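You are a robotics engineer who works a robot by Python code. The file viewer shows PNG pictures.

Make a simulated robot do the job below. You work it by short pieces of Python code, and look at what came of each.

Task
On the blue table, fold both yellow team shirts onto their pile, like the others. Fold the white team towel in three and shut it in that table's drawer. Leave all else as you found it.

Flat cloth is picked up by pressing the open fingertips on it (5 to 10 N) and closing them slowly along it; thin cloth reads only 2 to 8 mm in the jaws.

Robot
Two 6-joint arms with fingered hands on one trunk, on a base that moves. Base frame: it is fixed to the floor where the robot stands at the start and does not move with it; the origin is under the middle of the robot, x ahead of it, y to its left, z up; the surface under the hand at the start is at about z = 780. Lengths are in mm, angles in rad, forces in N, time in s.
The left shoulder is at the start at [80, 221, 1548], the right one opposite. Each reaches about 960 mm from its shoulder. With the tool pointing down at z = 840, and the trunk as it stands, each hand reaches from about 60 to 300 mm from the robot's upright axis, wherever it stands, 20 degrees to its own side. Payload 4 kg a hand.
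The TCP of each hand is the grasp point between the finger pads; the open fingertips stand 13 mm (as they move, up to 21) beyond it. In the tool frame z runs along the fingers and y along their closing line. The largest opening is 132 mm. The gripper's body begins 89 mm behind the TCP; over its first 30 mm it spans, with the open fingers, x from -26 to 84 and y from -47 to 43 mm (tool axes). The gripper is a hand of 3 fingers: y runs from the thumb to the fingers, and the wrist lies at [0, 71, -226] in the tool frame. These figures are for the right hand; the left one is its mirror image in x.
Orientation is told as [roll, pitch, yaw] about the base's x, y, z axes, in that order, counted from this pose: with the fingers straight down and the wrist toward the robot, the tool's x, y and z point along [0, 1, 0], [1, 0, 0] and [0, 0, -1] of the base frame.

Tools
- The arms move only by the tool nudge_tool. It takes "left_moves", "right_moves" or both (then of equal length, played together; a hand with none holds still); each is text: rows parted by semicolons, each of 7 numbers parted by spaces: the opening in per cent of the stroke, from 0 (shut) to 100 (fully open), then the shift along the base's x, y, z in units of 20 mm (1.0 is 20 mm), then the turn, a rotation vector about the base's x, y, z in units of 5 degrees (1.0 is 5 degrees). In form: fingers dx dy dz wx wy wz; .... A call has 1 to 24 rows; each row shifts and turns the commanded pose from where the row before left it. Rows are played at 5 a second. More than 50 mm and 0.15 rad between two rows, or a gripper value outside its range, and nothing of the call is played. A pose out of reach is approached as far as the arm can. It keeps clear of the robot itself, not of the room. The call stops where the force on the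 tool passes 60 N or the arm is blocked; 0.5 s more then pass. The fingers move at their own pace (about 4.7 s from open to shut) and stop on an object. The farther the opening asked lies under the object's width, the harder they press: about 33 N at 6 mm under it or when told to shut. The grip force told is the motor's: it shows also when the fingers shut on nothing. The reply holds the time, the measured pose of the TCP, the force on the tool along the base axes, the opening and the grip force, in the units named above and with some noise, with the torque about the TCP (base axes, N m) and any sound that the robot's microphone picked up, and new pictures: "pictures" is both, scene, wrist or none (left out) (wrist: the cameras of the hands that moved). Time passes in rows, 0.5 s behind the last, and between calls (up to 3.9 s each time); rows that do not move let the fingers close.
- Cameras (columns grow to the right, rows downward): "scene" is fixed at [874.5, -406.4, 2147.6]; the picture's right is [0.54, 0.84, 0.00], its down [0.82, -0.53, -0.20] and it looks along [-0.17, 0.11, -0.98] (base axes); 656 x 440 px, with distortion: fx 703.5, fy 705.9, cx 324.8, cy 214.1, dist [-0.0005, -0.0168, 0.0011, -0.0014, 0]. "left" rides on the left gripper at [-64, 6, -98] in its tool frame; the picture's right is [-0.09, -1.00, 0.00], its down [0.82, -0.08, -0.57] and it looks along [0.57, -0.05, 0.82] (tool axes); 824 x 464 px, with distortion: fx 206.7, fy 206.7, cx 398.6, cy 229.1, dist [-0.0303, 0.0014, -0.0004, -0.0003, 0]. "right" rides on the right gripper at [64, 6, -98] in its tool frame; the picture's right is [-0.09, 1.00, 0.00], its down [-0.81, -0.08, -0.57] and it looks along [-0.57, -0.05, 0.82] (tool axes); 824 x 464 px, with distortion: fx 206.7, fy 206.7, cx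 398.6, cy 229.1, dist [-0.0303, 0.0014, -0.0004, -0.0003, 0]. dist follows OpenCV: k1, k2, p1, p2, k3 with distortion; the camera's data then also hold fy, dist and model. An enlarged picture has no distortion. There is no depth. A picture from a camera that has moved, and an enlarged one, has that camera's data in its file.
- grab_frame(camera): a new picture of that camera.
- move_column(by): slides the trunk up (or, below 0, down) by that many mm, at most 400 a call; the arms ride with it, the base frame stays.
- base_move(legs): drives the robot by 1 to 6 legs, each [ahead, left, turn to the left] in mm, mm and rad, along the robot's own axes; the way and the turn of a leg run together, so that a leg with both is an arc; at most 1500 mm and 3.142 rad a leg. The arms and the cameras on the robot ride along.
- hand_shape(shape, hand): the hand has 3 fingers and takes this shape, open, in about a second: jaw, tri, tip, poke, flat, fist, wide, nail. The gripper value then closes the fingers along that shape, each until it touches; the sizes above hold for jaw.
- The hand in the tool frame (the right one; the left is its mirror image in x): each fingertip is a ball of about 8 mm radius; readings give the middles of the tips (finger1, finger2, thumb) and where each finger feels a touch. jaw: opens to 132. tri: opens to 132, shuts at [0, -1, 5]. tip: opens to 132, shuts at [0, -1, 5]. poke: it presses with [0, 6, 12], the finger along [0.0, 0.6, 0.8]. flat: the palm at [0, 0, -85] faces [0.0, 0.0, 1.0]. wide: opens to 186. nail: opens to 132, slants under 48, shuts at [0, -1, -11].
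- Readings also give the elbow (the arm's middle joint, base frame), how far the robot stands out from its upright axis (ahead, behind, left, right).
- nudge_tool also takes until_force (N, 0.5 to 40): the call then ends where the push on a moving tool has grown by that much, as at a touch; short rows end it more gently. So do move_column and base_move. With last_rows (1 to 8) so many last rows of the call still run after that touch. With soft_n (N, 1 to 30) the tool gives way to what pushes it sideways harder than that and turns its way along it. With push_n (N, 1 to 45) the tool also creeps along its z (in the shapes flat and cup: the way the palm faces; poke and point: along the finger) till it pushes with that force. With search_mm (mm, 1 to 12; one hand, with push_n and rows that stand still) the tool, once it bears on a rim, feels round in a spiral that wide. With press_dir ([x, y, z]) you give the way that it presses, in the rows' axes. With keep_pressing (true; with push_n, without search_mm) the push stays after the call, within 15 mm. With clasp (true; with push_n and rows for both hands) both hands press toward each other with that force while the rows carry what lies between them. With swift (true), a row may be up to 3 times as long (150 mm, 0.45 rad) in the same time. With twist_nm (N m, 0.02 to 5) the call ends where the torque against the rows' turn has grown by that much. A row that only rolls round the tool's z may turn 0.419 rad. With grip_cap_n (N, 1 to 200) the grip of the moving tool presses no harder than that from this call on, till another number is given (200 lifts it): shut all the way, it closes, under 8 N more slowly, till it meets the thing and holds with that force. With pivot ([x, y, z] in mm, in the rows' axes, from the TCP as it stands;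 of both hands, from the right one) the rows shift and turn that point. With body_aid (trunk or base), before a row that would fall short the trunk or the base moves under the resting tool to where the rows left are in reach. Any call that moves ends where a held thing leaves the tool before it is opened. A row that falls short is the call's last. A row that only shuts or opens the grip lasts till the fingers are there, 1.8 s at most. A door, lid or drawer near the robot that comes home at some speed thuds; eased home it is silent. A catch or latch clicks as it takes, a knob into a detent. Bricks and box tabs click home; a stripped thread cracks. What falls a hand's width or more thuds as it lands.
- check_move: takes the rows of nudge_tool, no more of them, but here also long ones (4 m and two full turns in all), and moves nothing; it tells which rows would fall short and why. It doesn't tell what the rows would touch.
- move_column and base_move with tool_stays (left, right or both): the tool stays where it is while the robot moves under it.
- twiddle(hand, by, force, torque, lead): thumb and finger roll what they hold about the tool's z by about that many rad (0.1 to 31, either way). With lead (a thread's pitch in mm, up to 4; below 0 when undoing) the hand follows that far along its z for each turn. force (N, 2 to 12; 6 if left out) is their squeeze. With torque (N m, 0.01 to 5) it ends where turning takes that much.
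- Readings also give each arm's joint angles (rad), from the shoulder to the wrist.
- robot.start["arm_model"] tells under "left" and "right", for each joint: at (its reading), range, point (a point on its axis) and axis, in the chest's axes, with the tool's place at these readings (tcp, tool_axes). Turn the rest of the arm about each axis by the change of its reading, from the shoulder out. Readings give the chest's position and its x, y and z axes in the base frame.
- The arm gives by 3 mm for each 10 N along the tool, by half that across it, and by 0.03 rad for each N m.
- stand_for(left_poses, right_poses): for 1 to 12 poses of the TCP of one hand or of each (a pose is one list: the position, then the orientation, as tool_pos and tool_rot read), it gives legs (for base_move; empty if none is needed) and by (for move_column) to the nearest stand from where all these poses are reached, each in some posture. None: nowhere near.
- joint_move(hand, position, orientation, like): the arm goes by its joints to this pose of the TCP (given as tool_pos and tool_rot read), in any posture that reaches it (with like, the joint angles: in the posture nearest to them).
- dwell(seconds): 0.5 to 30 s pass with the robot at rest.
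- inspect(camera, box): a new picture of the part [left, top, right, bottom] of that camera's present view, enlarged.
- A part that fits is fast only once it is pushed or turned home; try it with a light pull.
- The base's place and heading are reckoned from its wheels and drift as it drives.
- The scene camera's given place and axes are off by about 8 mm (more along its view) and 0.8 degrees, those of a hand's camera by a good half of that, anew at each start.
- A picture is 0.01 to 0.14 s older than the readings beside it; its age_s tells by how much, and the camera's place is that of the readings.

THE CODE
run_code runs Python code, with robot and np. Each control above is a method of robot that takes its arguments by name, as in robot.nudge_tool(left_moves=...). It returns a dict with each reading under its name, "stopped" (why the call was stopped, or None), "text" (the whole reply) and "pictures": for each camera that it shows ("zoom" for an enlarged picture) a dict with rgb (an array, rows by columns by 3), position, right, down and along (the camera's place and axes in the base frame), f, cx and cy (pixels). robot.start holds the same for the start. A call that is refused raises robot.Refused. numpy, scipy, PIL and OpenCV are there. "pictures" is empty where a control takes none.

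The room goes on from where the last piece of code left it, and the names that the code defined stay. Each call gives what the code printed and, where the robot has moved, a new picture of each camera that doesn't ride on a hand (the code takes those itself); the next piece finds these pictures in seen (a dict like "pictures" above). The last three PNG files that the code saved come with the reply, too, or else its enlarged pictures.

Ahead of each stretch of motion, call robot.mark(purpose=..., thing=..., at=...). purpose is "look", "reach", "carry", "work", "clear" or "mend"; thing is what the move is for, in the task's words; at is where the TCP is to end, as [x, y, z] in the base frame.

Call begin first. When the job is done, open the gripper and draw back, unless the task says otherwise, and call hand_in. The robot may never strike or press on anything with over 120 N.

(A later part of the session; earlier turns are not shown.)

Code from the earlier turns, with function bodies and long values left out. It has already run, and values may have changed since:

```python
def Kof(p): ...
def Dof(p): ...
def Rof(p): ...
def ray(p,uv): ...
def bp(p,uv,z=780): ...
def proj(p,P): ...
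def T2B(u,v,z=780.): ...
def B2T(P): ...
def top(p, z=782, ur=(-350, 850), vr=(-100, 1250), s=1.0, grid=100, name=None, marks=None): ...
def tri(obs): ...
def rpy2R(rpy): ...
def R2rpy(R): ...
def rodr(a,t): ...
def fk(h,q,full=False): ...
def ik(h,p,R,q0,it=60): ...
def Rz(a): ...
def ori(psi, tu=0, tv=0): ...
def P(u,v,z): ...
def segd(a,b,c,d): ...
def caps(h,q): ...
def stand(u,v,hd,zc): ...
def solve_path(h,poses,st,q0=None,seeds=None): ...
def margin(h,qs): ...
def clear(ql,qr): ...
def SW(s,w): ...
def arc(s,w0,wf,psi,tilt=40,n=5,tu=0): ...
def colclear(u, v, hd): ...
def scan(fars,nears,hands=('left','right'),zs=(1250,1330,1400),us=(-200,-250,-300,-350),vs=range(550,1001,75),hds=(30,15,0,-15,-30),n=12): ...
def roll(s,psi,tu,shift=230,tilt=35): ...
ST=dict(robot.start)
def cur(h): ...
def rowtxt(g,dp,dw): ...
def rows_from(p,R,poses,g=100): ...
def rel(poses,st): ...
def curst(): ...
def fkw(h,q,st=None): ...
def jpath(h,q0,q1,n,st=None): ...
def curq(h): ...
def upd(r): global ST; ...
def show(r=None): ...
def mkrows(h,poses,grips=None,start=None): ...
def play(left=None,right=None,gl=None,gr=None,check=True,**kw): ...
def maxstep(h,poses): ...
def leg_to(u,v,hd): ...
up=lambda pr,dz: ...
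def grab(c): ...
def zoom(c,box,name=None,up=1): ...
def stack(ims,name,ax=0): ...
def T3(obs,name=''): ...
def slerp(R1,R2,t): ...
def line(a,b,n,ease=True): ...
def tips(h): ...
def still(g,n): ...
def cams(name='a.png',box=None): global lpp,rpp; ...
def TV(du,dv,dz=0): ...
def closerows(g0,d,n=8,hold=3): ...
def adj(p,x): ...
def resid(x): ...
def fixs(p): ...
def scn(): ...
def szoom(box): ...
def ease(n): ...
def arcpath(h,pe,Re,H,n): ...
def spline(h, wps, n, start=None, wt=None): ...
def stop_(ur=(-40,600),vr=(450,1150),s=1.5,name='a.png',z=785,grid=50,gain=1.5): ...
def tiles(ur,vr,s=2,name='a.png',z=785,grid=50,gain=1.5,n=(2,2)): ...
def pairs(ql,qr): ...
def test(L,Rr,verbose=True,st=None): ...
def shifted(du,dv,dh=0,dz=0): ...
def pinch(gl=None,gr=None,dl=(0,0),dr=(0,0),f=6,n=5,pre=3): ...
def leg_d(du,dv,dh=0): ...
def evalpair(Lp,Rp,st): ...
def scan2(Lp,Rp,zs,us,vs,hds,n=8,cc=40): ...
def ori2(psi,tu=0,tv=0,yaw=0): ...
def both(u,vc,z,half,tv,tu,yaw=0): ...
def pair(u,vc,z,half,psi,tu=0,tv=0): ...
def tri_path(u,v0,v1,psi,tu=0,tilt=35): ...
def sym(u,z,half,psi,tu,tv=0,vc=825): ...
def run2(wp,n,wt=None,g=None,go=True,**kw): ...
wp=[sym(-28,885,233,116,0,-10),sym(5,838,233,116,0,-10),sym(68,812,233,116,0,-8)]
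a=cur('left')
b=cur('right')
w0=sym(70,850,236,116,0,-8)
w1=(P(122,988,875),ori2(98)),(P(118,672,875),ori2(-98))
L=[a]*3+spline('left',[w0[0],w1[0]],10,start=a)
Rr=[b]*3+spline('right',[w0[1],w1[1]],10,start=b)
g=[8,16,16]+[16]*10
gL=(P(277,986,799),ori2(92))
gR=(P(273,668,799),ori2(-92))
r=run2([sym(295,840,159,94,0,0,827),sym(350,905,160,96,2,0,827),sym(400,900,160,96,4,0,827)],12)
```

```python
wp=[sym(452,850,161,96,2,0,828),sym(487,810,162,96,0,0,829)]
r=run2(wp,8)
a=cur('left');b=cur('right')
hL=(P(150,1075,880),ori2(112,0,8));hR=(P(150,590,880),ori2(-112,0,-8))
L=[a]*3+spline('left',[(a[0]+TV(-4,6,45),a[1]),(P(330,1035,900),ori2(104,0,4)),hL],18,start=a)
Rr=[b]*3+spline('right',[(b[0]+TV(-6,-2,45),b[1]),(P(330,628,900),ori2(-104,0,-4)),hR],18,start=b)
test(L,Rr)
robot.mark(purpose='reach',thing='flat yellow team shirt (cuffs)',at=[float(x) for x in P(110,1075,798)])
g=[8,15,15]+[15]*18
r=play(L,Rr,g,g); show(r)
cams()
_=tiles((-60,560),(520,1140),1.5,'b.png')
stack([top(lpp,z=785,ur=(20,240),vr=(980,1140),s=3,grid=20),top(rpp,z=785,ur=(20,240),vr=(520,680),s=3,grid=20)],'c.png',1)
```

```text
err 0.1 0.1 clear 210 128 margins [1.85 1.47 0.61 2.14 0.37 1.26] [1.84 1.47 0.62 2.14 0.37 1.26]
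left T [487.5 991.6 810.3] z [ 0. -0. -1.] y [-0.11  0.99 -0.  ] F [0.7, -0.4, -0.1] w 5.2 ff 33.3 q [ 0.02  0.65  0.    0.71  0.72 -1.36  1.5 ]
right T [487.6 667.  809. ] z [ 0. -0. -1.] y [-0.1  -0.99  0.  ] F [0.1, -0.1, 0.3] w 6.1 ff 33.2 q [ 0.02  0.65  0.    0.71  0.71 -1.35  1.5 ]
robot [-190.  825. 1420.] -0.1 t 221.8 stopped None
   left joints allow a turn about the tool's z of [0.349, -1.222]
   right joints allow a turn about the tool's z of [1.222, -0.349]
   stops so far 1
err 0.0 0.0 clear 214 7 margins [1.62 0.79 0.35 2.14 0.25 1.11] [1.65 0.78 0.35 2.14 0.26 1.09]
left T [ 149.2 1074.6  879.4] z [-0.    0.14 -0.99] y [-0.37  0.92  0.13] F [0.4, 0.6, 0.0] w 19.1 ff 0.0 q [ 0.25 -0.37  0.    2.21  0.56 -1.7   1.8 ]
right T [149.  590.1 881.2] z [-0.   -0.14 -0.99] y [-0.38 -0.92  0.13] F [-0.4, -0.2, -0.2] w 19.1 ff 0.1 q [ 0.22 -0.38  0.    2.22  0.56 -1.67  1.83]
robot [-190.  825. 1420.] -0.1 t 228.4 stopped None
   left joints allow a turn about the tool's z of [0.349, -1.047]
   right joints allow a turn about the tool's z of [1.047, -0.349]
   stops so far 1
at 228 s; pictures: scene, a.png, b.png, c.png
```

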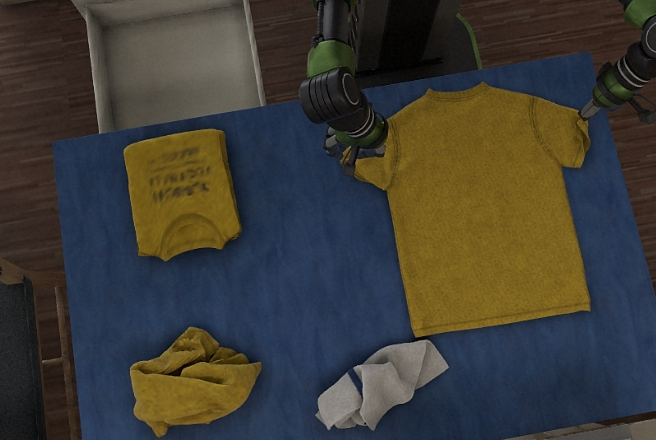

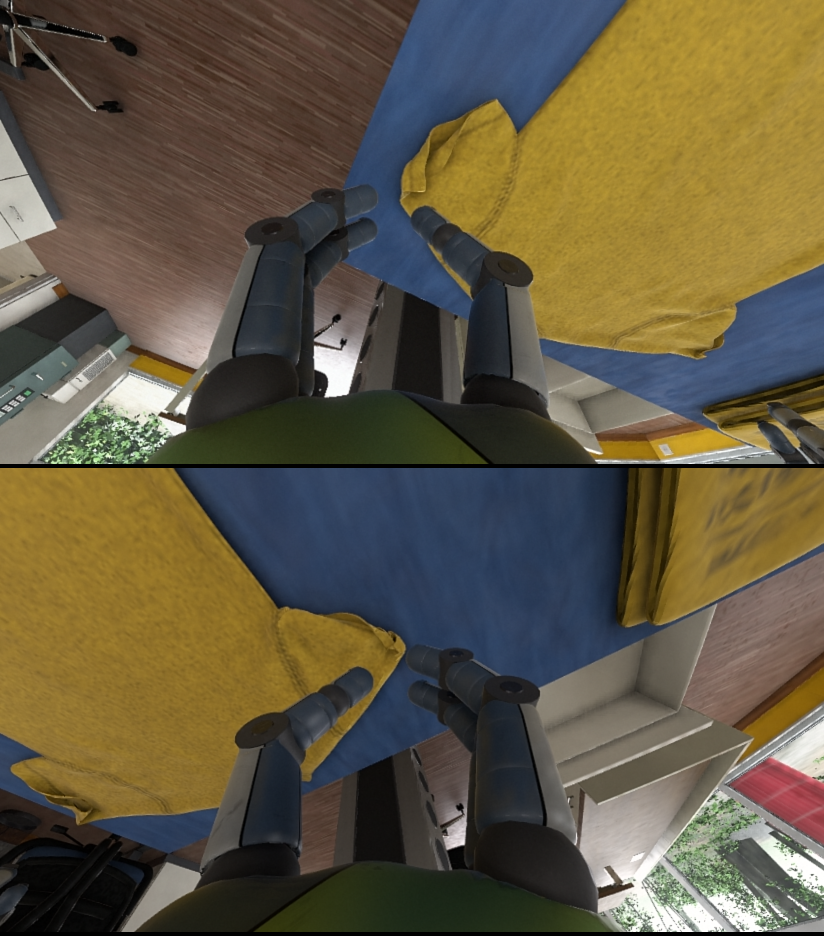

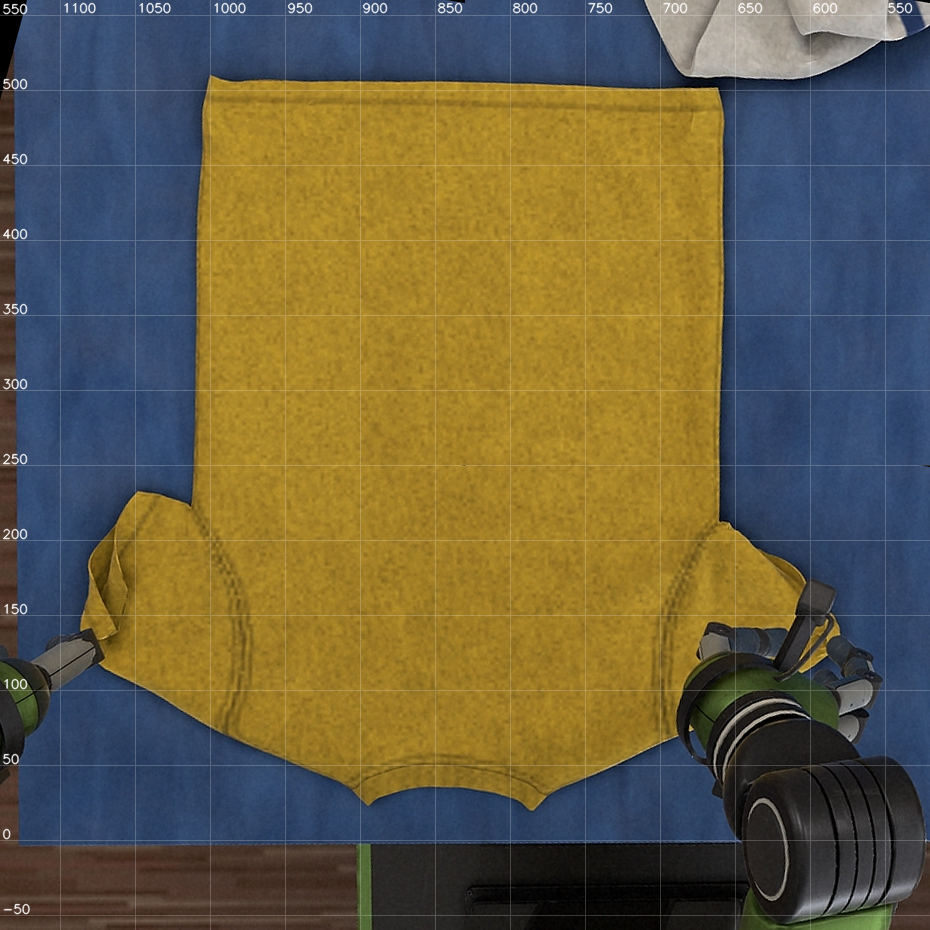

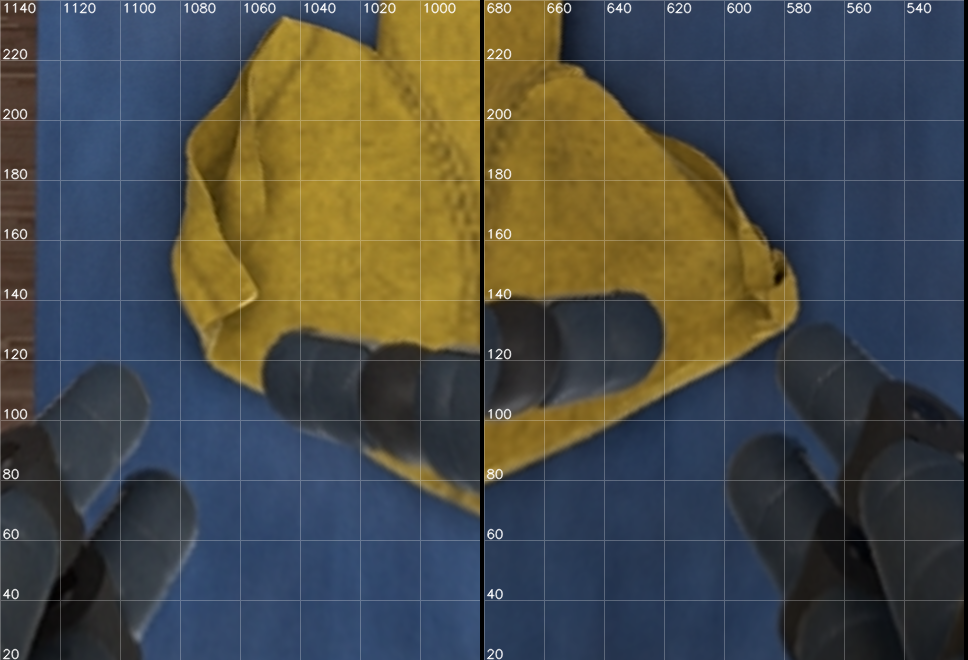

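```python
gL=(P(168,1065,800),ori2(100)); gR=(P(160,605,799),ori2(-75))
print(test([gL],[gR]))
L=spline('left',[up(gL,25),gL],7);Rr=spline('right',[up(gR,25),gR],7)
wl,wr,d,db=test(L,Rr)
wpL=[(P(168,1050,825),ori2(100,0,3)),(P(167,942,915),ori2(95,0,18)),(P(166,848,826),ori2(92,0,38))]
test([w for w in wpL],[gR]*3)
wpR=[(P(160,620,825),ori2(-80,0,-3)),(P(160,735,920),ori2(-88,0,-18)),(P(160,833,828),ori2(-90,0,-38))]
test([(P(480,990,860),ori2(95))]*3,wpR)
```

```text
err 0.0 0.2 clear 282 13 margins [1.56 0.89 0.69 2.17 0.32 1.51] [1.63 0.93 0.73 2.22 0.08 1.8 ]
(np.float64(0.002274755115134402), np.float64(0.1770490616460479), np.float64(282.4563048302298), np.float64(12.727212686434854))
err 0.2 0.0 clear 269 8 margins [1.56 0.81 0.38 2.16 0.26 1.22] [1.63 0.8  0.37 2.19 0.03 1.22]
err 0.1 0.2 clear 65 16 margins [1.07 0.87 0.38 2.21 0.23 0.6 ] [1.63 0.93 0.73 2.22 0.08 1.8 ]
err 0.1 0.1 clear 44 12 margins [1.85 1.55 0.89 2.16 0.51 1.4 ] [1.02 0.9  0.4  2.22 0.13 0.58]
at 228 s; pictures: none, as the robot has not moved
```

```python
gL=(P(168,1064,800),ori2(98)); gR=(P(160,608,799),ori2(-84))
L=spline('left',[up(gL,25),gL],7);Rr=spline('right',[up(gR,25),gR],7)
r=play(L,Rr,15,15)
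r=pinch(15,15,(0,-4),(0,4),f=6,pre=4); print(ST['left_gripper_width'],ST['right_gripper_width'])
robot.mark(purpose='work',thing='flat yellow team shirt: fold the left sleeve in',at=[float(x) for x in P(166,835,822)])
L=spline('left',[(P(168,1040,826),ori2(98,0,3)),(P(168,942,915),ori2(95,0,18)),(P(168,852,830),ori2(92,0,38))],16)
test(L,None)
r=play(L,None); show(r)
cams()
_=tiles((-20,540),(560,1100),1.5,'b.png')
```

```text
6.7 5.8
err 0.0 0 clear 62 15 margins [1.08 0.86 0.38 2.18 0.22 0.61] [1.64 0.89 0.71 2.19 0.2  1.68]
left T [167.7 851.5 827.6] z [ 0.    0.61 -0.79] y [-0.04  0.79  0.61] F [-1.2, 1.5, 0.9] w 6.5 ff 33.7 q [-0.8   0.02  0.    1.67  0.01 -1.65  2.4 ]
right T [160.5 611.2 793.3] z [ 0. -0. -1.] y [ 0.1  -0.99  0.  ] F [-0.1, -0.8, 6.0] w 5.8 ff 33.4 q [ 0.23 -0.26  0.    1.86  0.67 -1.8   1.33]
robot [-190.  825. 1420.] -0.1 t 238.3 stopped None
   left joints allow a turn about the tool's z of [0.698, -0.524]
   stops so far 1
at 238 s; pictures: scene, a.png, b.png
```

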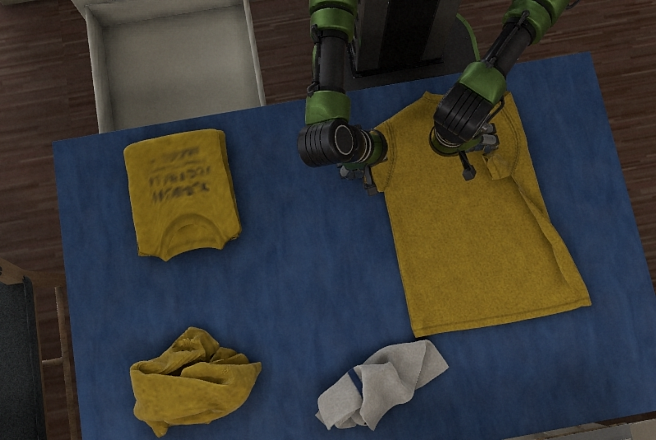

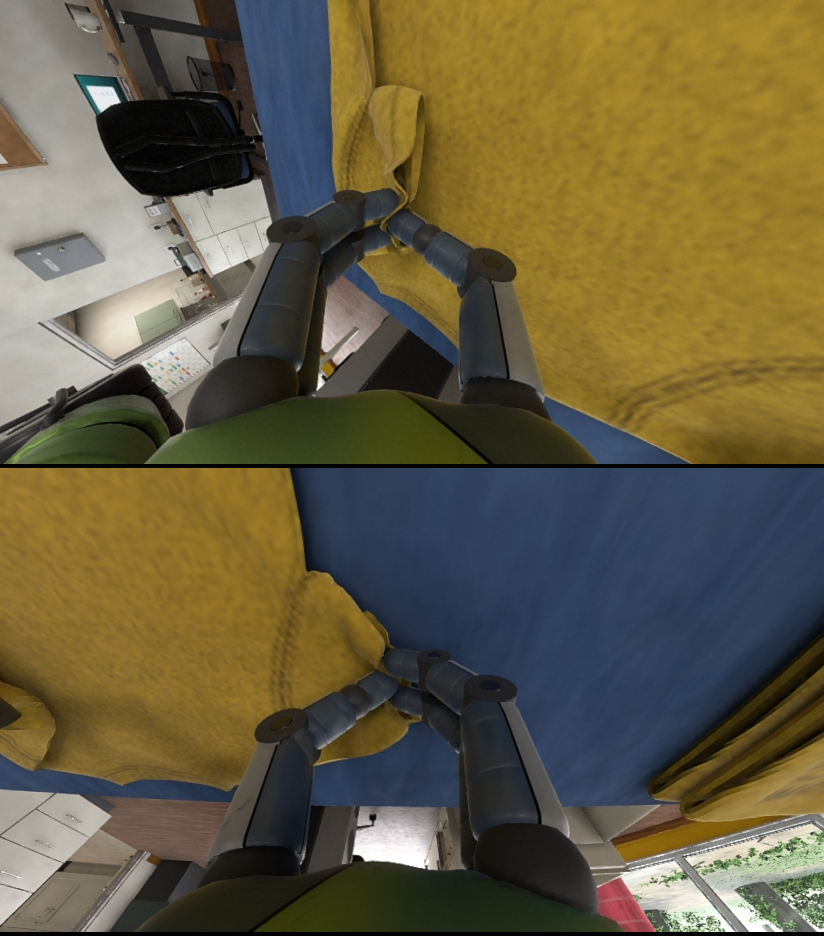

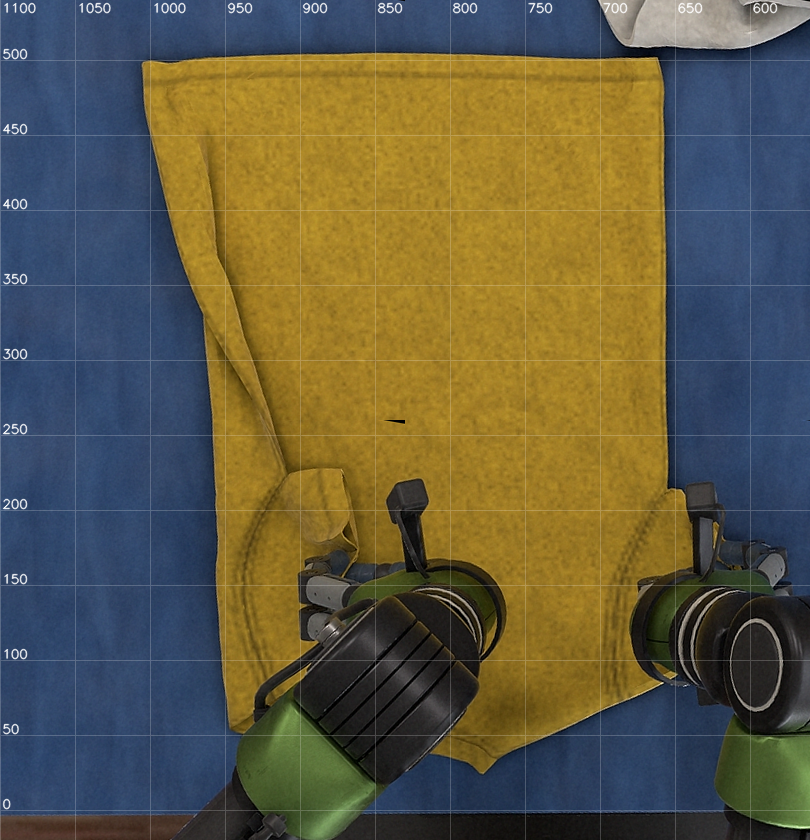

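```python
L=line(cur('left'),(P(168,812,820),ori2(92,0,38)),6)
test(L,None)
r=play(L,None); show(r)
_=tiles((-20,540),(560,1100),1.5,'b.png')
```

```text
err 0.1 0 clear 22 11 margins [1.01 1.19 0.92 2.85 0.37 0.55] [1.64 0.89 0.71 2.19 0.2  1.68]
left T [167.9 812.1 819.8] z [ 0.    0.61 -0.79] y [-0.04  0.79  0.61] F [-0.7, 1.5, 1.1] w 6.5 ff 33.1 q [-0.86  0.1   0.    1.55  0.   -1.61  2.46]
right T [160.5 611.2 793.3] z [ 0. -0. -1.] y [ 0.1  -0.99  0.  ] F [-0.5, -0.4, 6.1] w 5.8 ff 33.2 q [ 0.23 -0.26  0.    1.86  0.67 -1.8   1.33]
robot [-190.  825. 1420.] -0.1 t 240.1 stopped None
   left joints allow a turn about the tool's z of [0.873, -0.524]
   stops so far 1
at 240 s; pictures: scene, b.png
```

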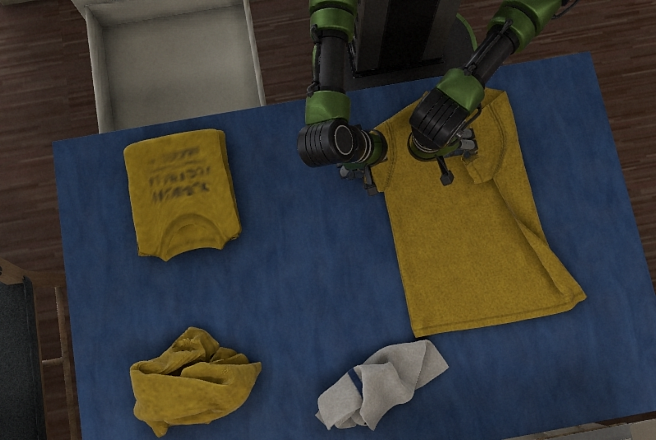

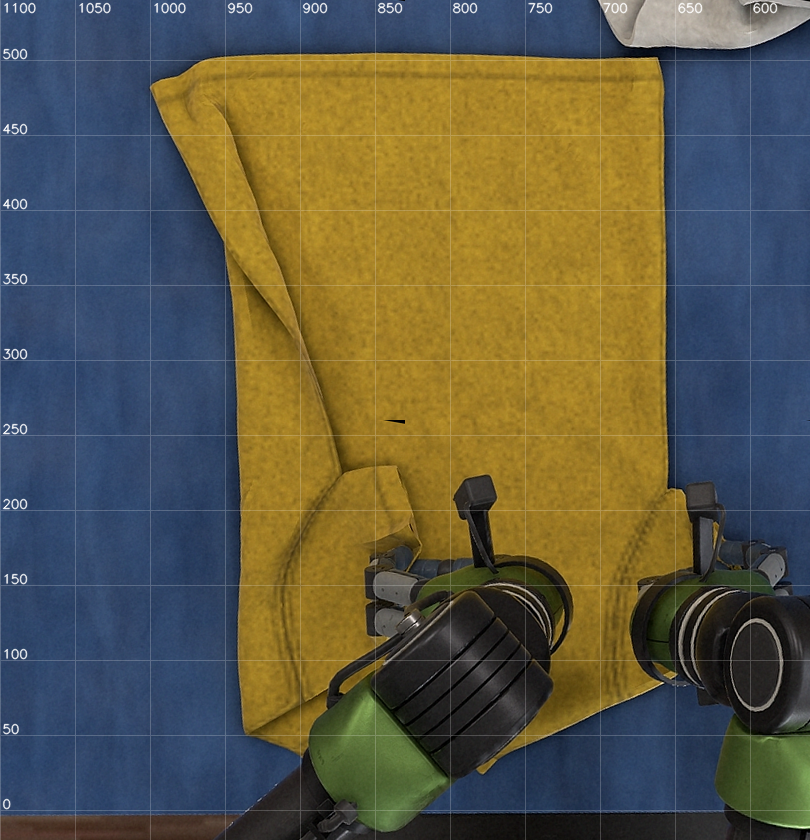

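```python
a=(P(168,804,819),ori2(92,0,38))
hL=(P(470,977,850),ori2(112,0,0))
L=line(cur('left'),a,2)+[a]*3+spline('left',[(a[0]+TV(0,-18,24),a[1]),(P(260,860,900),ori2(100,0,20)),hL],19,start=a)
g=[0,0,8,15,15]+[15]*19
b=cur('right')
Rr=[b]*12+spline('right',[(P(160,632,826),ori2(-86,0,-3)),(P(160,728,915),ori2(-88,0,-18))],12)
wl,wr,d,db=test(L,Rr);print(maxstep('left',L))
robot.mark(purpose='work',thing='flat yellow team shirt: fold the right sleeve in',at=[float(x) for x in P(160,858,822)])
r=play(L,Rr,g,0)
Rr=line(cur('right'),(P(160,845,823),ori2(-90,0,-38)),9)
test(None,Rr)
r=play(None,Rr); show(r)
cams()
_=tiles((-20,540),(560,1100),1.5,'b.png')
top(lpp,z=786,ur=(380,540),vr=(900,1040),s=4,grid=20,name='c.png');
```

```text
err 0.3 0.4 clear 3 7 margins [0.98 1.25 0.75 2.2  0.32 0.51] [1.44 0.87 0.4  2.19 0.17 0.91]
(np.float64(28.29773527103026), np.float64(0.06256358257123533))
err 0 0.0 clear 24 9 margins [1.85 1.63 1.08 2.21 0.67 1.11] [1.   0.98 0.43 2.52 0.2  0.56]
left T [469.9 978.  849.2] z [ 0.    0.01 -1.  ] y [-0.37  0.93  0.  ] F [0.4, 0.0, -0.4] w 20.3 ff 0.0 q [-0.01  0.48  0.    1.12  0.65 -1.34  1.9 ]
right T [160.4 845.  822.2] z [-0.   -0.62 -0.79] y [ 0.   -0.79  0.62] F [-0.8, 1.1, 2.4] w 5.4 ff 33.2 q [-0.88  0.1   0.    1.57  0.02 -1.64  2.45]
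robot [-190.  825. 1420.] -0.1 t 249.8 stopped None
   right joints allow a turn about the tool's z of [0.524, -0.698]
   stops so far 1
at 254 s; pictures: scene, a.png, b.png, c.png
```

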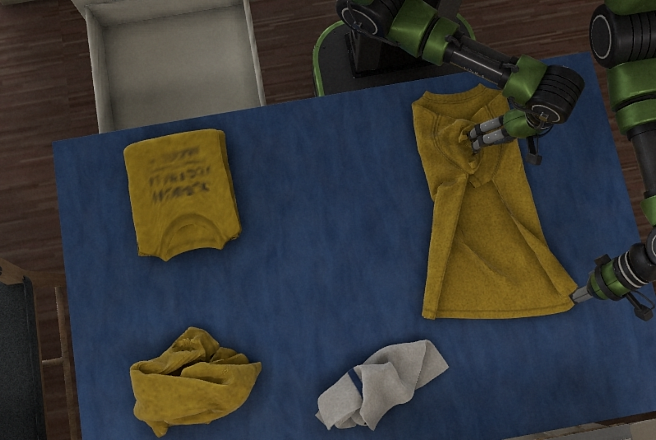

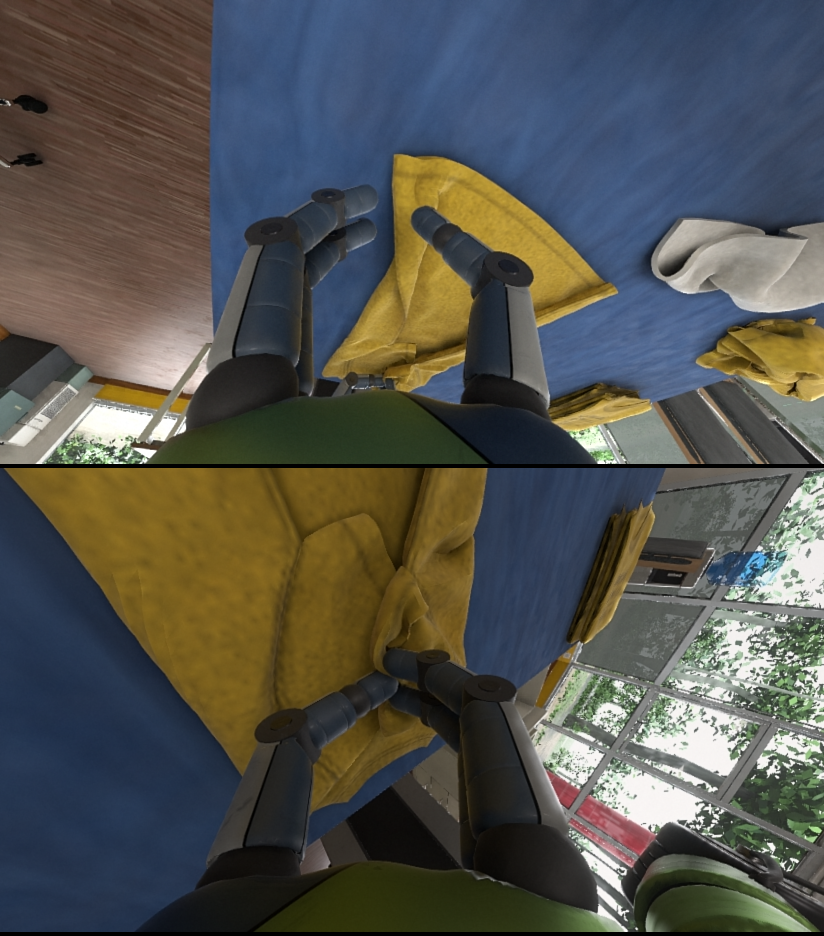

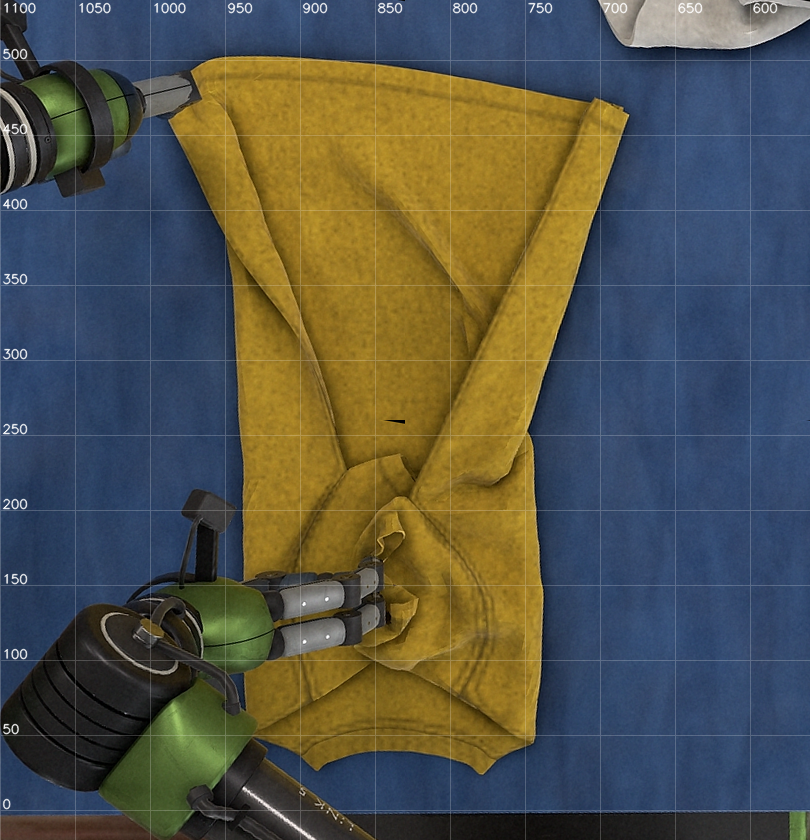

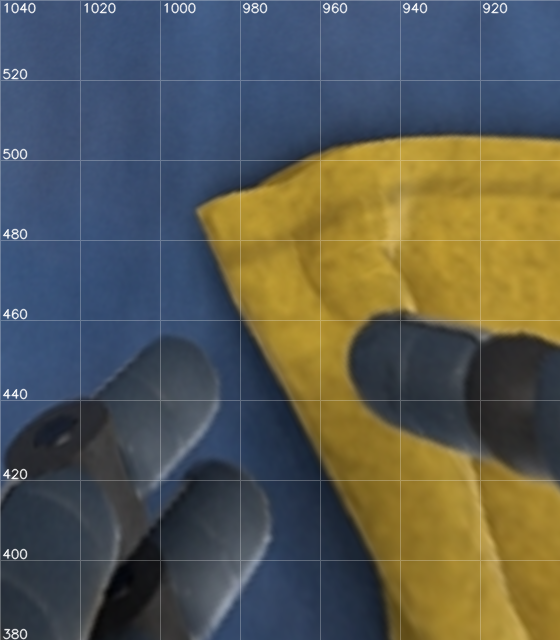

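```python
b=cur('right')
hR=(P(448,700,850),ori2(-145,0,0))
Rr=[b]*3+spline('right',[(b[0]+TV(0,10,26),ori2(-90,0,-34)),(P(250,790,900),ori2(-105,0,-15)),hR],20,start=b)
wl,wr,d,db=test(None,Rr);print(maxstep('right',Rr))
robot.mark(purpose='reach',thing='flat yellow team shirt (hem corners)',at=[float(x) for x in P(448,700,798)])
r=play(None,Rr,None,[8,16,16]+[16]*20); show(r)
cams()
top(rpp,z=786,ur=(380,520),vr=(640,780),s=5,grid=20,name='c.png');
```

```text
err 0 0.4 clear 20 9 margins [1.85 1.63 1.09 2.21 0.67 1.11] [1.   1.19 0.66 2.5  0.34 0.44]
(np.float64(26.206309322125477), np.float64(0.07961877447038937))
left T [470.1 977.6 849.2] z [ 0.    0.01 -1.  ] y [-0.37  0.93  0.  ] F [0.3, -0.2, -0.7] w 20.3 ff 0.0 q [-0.01  0.48  0.    1.13  0.65 -1.34  1.9 ]
right T [448.3 698.8 849.4] z [-0. -0. -1.] y [-0.82 -0.57  0.  ] F [-0.3, 0.4, 0.5] w 21.6 ff 0.0 q [-0.1   0.32  0.    1.36  0.35 -1.08  2.57]
robot [-190.  825. 1420.] -0.1 t 261.2 stopped None
   right joints allow a turn about the tool's z of [0.349, -3.142]
   stops so far 1
at 261 s; pictures: scene, a.png, c.png
```

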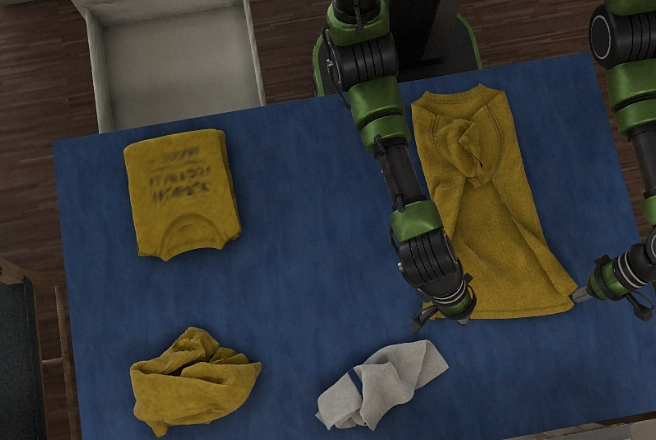

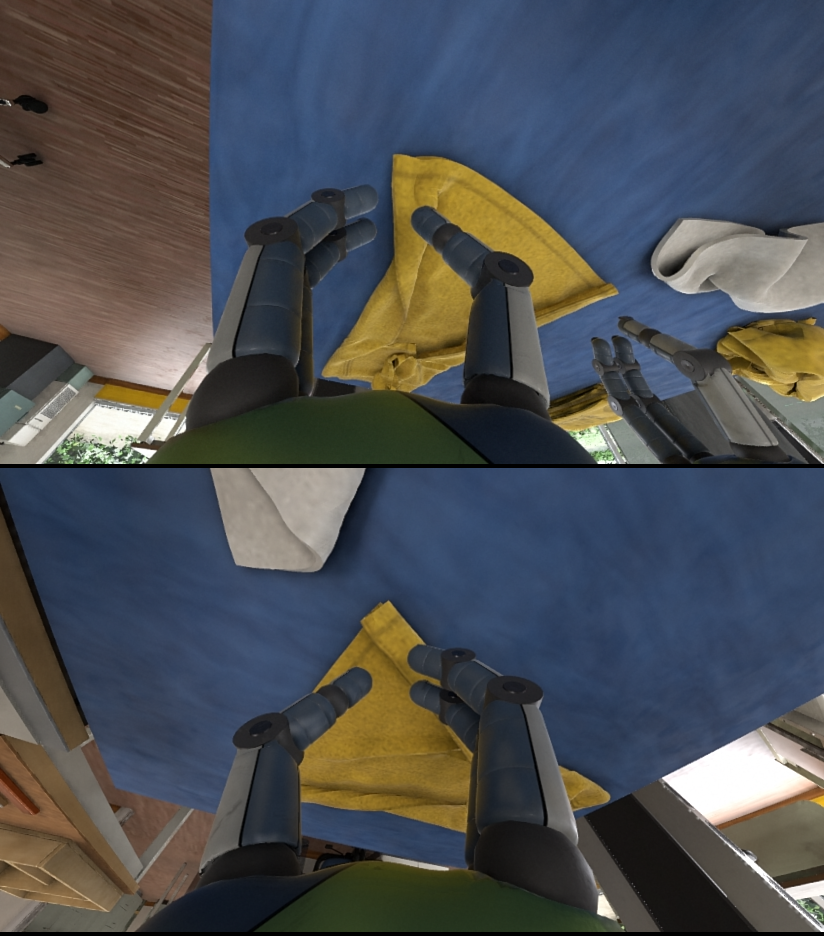

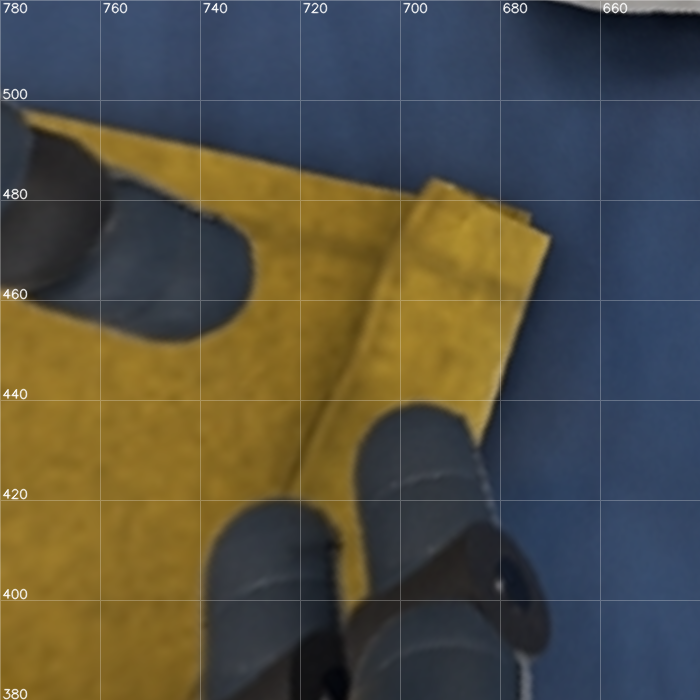

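```python
gL=(P(469,967,799),ori2(112)); gR=(P(460,688,800),ori2(-82))
L=line(cur('left'),gL,10);Rr=spline('right',[(P(458,690,830),ori2(-95)),gR],10)
test(L,Rr);print(maxstep('right',Rr))
```

```text
err 0.3 0.1 clear 169 122 margins [1.84 1.64 0.86 2.18 0.68 1.12] [1.78 1.5  0.65 2.16 0.53 0.53]
(np.float64(10.81862573701711), np.float64(0.15394023554502478))
at 261 s; pictures: none, as the robot has not moved
```

```python
gR=(P(458,688,800),ori2(-106))
L=line(cur('left'),gL,8);Rr=spline('right',[(P(457,690,828),ori2(-114)),gR],8)
r=play(L,Rr,13,11)
r=pinch(13,11,f=6,pre=4); print(ST['left_gripper_width'],ST['right_gripper_width'])
robot.mark(purpose='work',thing='flat yellow team shirt: fold the hem corners in',at=[float(x) for x in P(488,880,818)])
L=spline('left',[(P(476,972,812),ori2(104)),(P(488,978,812),ori2(96))],7)
Rr=spline('right',[(P(470,686,812),ori2(-100)),(P(490,686,812),ori2(-94))],7)
test(L,Rr)
r=play(L,Rr); show(r)
cams()
_=tiles((-20,540),(560,1100),1.5,'b.png')
```

```text
7.0 6.5
err 0.2 0.2 clear 170 175 margins [1.84 1.47 0.6  2.14 0.69 1.24] [1.85 1.45 0.56 2.14 0.67 1.32]
left T [487.2 977.5 808.1] z [-0. -0. -1.] y [-0.11  0.99  0.  ] F [0.1, 0.4, -0.4] w 6.8 ff 33.4 q [-0.    0.66  0.    0.69  0.72 -1.34  1.51]
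right T [489.2 685.5 809.3] z [-0.  0. -1.] y [-0.07 -1.   -0.  ] F [-0.6, -0.2, -0.6] w 5.6 ff 33.3 q [-0.01  0.68  0.    0.67  0.72 -1.34  1.48]
robot [-190.  825. 1420.] -0.1 t 270.2 stopped None
   left joints allow a turn about the tool's z of [0.175, -1.222]
   right joints allow a turn about the tool's z of [1.222, -0.175]
   stops so far 1
at 271 s; pictures: scene, a.png, b.png
```

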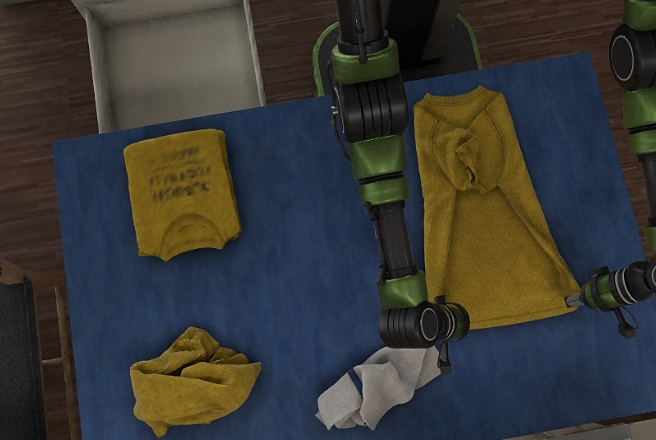

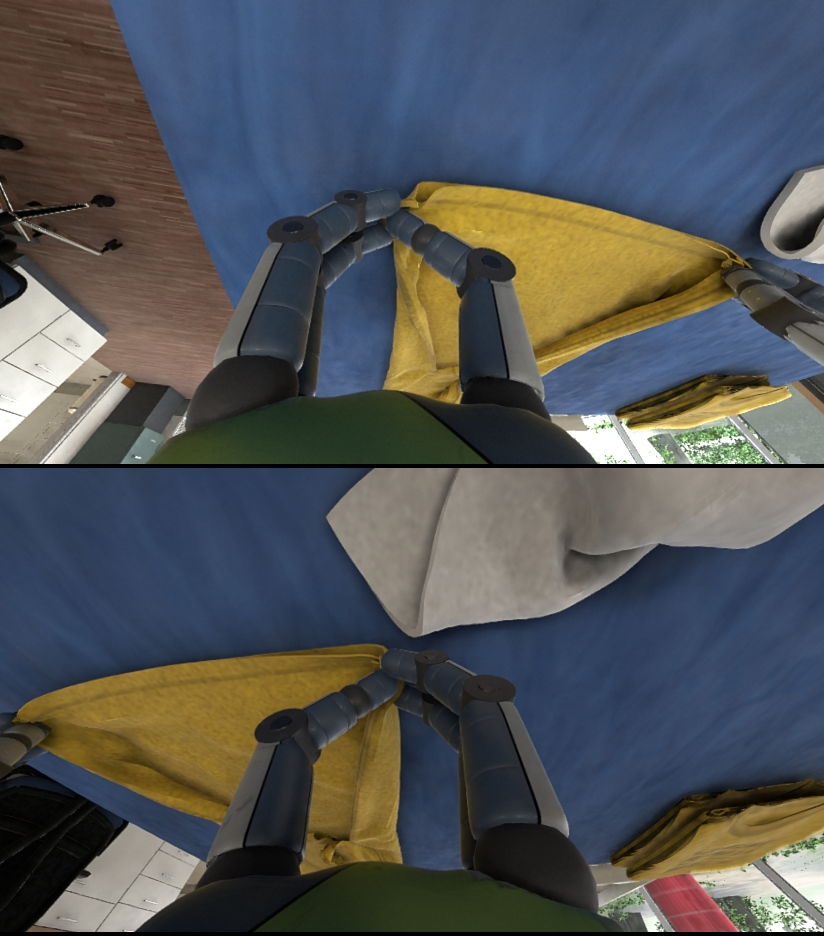

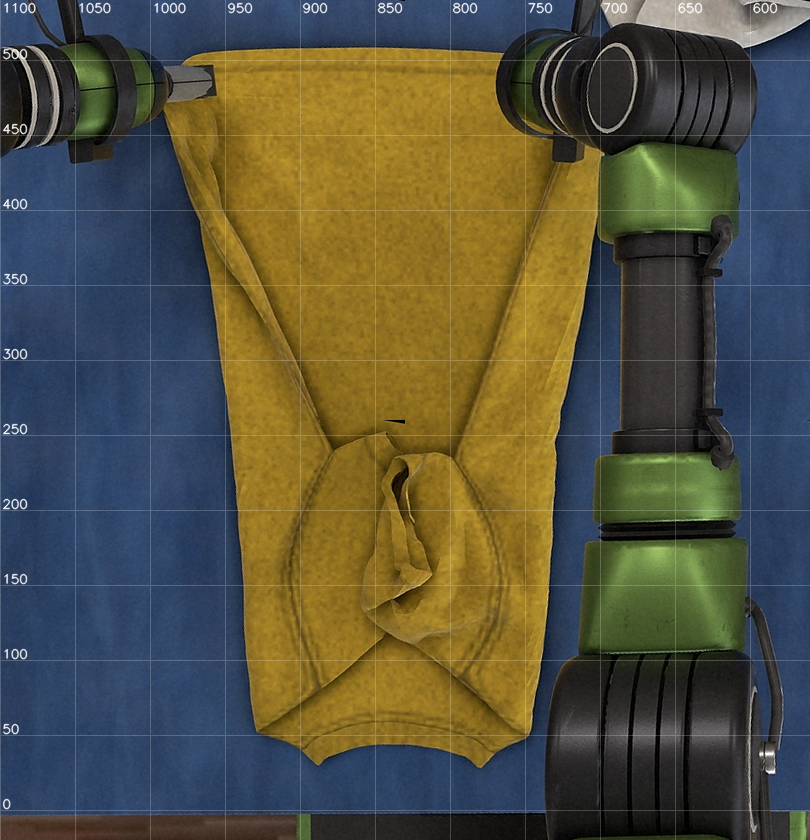

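```python
L=spline('left',[(P(489,935,848),ori2(95,4,14)),(P(491,876,815),ori2(93,8,30))],10)
test(L,None)
r=play(L,None); show(r)
cams()
_=tiles((-20,540),(640,1040),1.5,'b.png')
```

```text
err 0.3 0 clear 26 164 margins [1.49 1.38 0.44 2.18 0.64 1.07] [1.86 1.49 0.63 2.14 0.67 1.52]
left T [490.4 876.5 816.4] z [ 0.12  0.5  -0.86] y [-0.12  0.86  0.49] F [-0.3, 0.6, 0.7] w 6.8 ff 32.9 q [-0.38  0.74  0.    0.58  0.11 -1.09  1.94]
right T [489.2 685.9 808.7] z [-0.  0. -1.] y [-0.07 -1.   -0.  ] F [-0.2, -0.2, -0.6] w 5.6 ff 33.3 q [-0.01  0.68  0.    0.66  0.72 -1.34  1.48]
robot [-190.  825. 1420.] -0.1 t 274.5 stopped None
   left joints allow a turn about the tool's z of [0.175, -0.873]
   stops so far 1
at 276 s; pictures: scene, a.png, b.png
```

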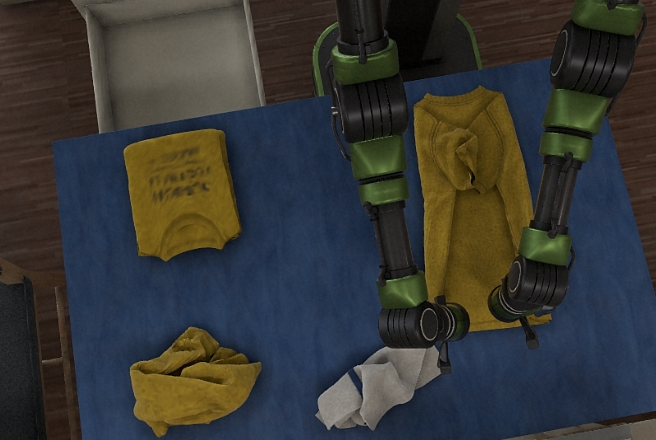

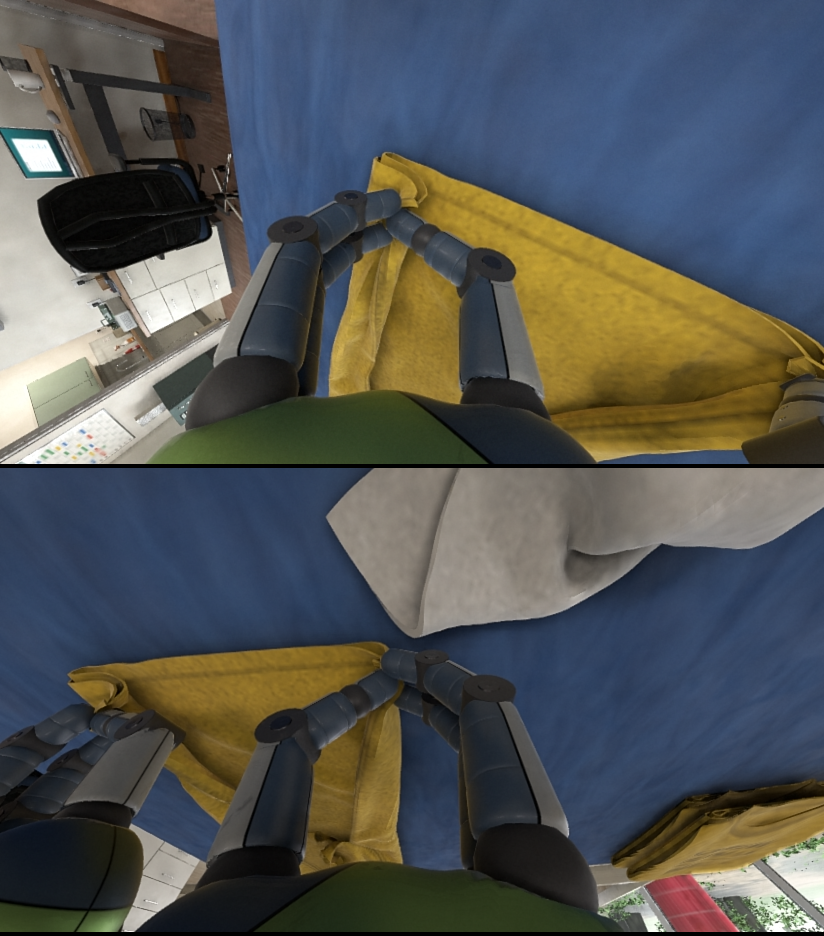

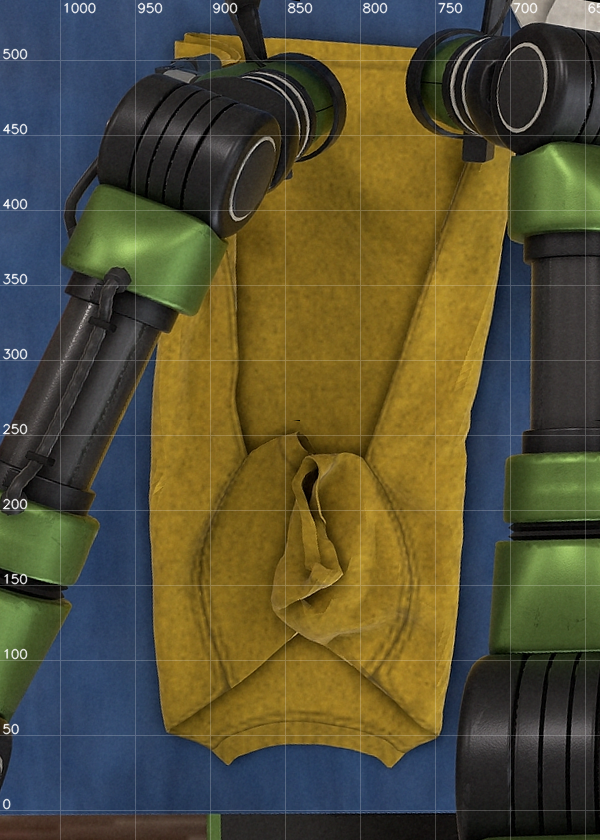

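```python
a=cur('left');b=cur('right')
hL=(P(470,985,880),ori2(125,0,0))
L=[a]*3+spline('left',[(a[0]+TV(-3,-8,26),ori2(93,8,27)),(P(478,915,885),ori2(105,6,12)),hL],13,start=a)
L+=[hL]*7
Rr=[b]*12+spline('right',[(P(490,727,846),ori2(-94,4,-14)),(P(492,781,815),ori2(-93,8,-30))],11)
wl,wr,d,db=test(L,Rr)
r=play(L,Rr,[8,15,15]+[15]*20,0); show(r)
cams()
_=tiles((-20,540),(640,1040),1.5,'b.png')
```

```text
err 0.3 0.3 clear 24 143 margins [1.49 1.39 0.47 2.29 0.67 0.85] [1.49 1.37 0.43 2.14 0.64 1.07]
left T [470.3 985.4 880.2] z [-0. -0. -1.] y [-0.58  0.82 -0.  ] F [-0.2, -0.8, -0.8] w 20.7 ff 0.1 q [-0.01  0.43  0.    1.28  0.57 -1.31  2.16]
right T [491.8 781.3 816.2] z [ 0.12 -0.5  -0.86] y [-0.12 -0.86  0.49] F [-1.0, 1.8, 1.6] w 5.2 ff 33.3 q [-0.38  0.75  0.    0.55  0.1  -1.08  1.95]
robot [-190.  825. 1420.] -0.1 t 282.9 stopped None
   left joints allow a turn about the tool's z of [1.92, -0.698]
   right joints allow a turn about the tool's z of [0.698, -0.175]
   stops so far 1
at 283 s; pictures: scene, a.png, b.png
```

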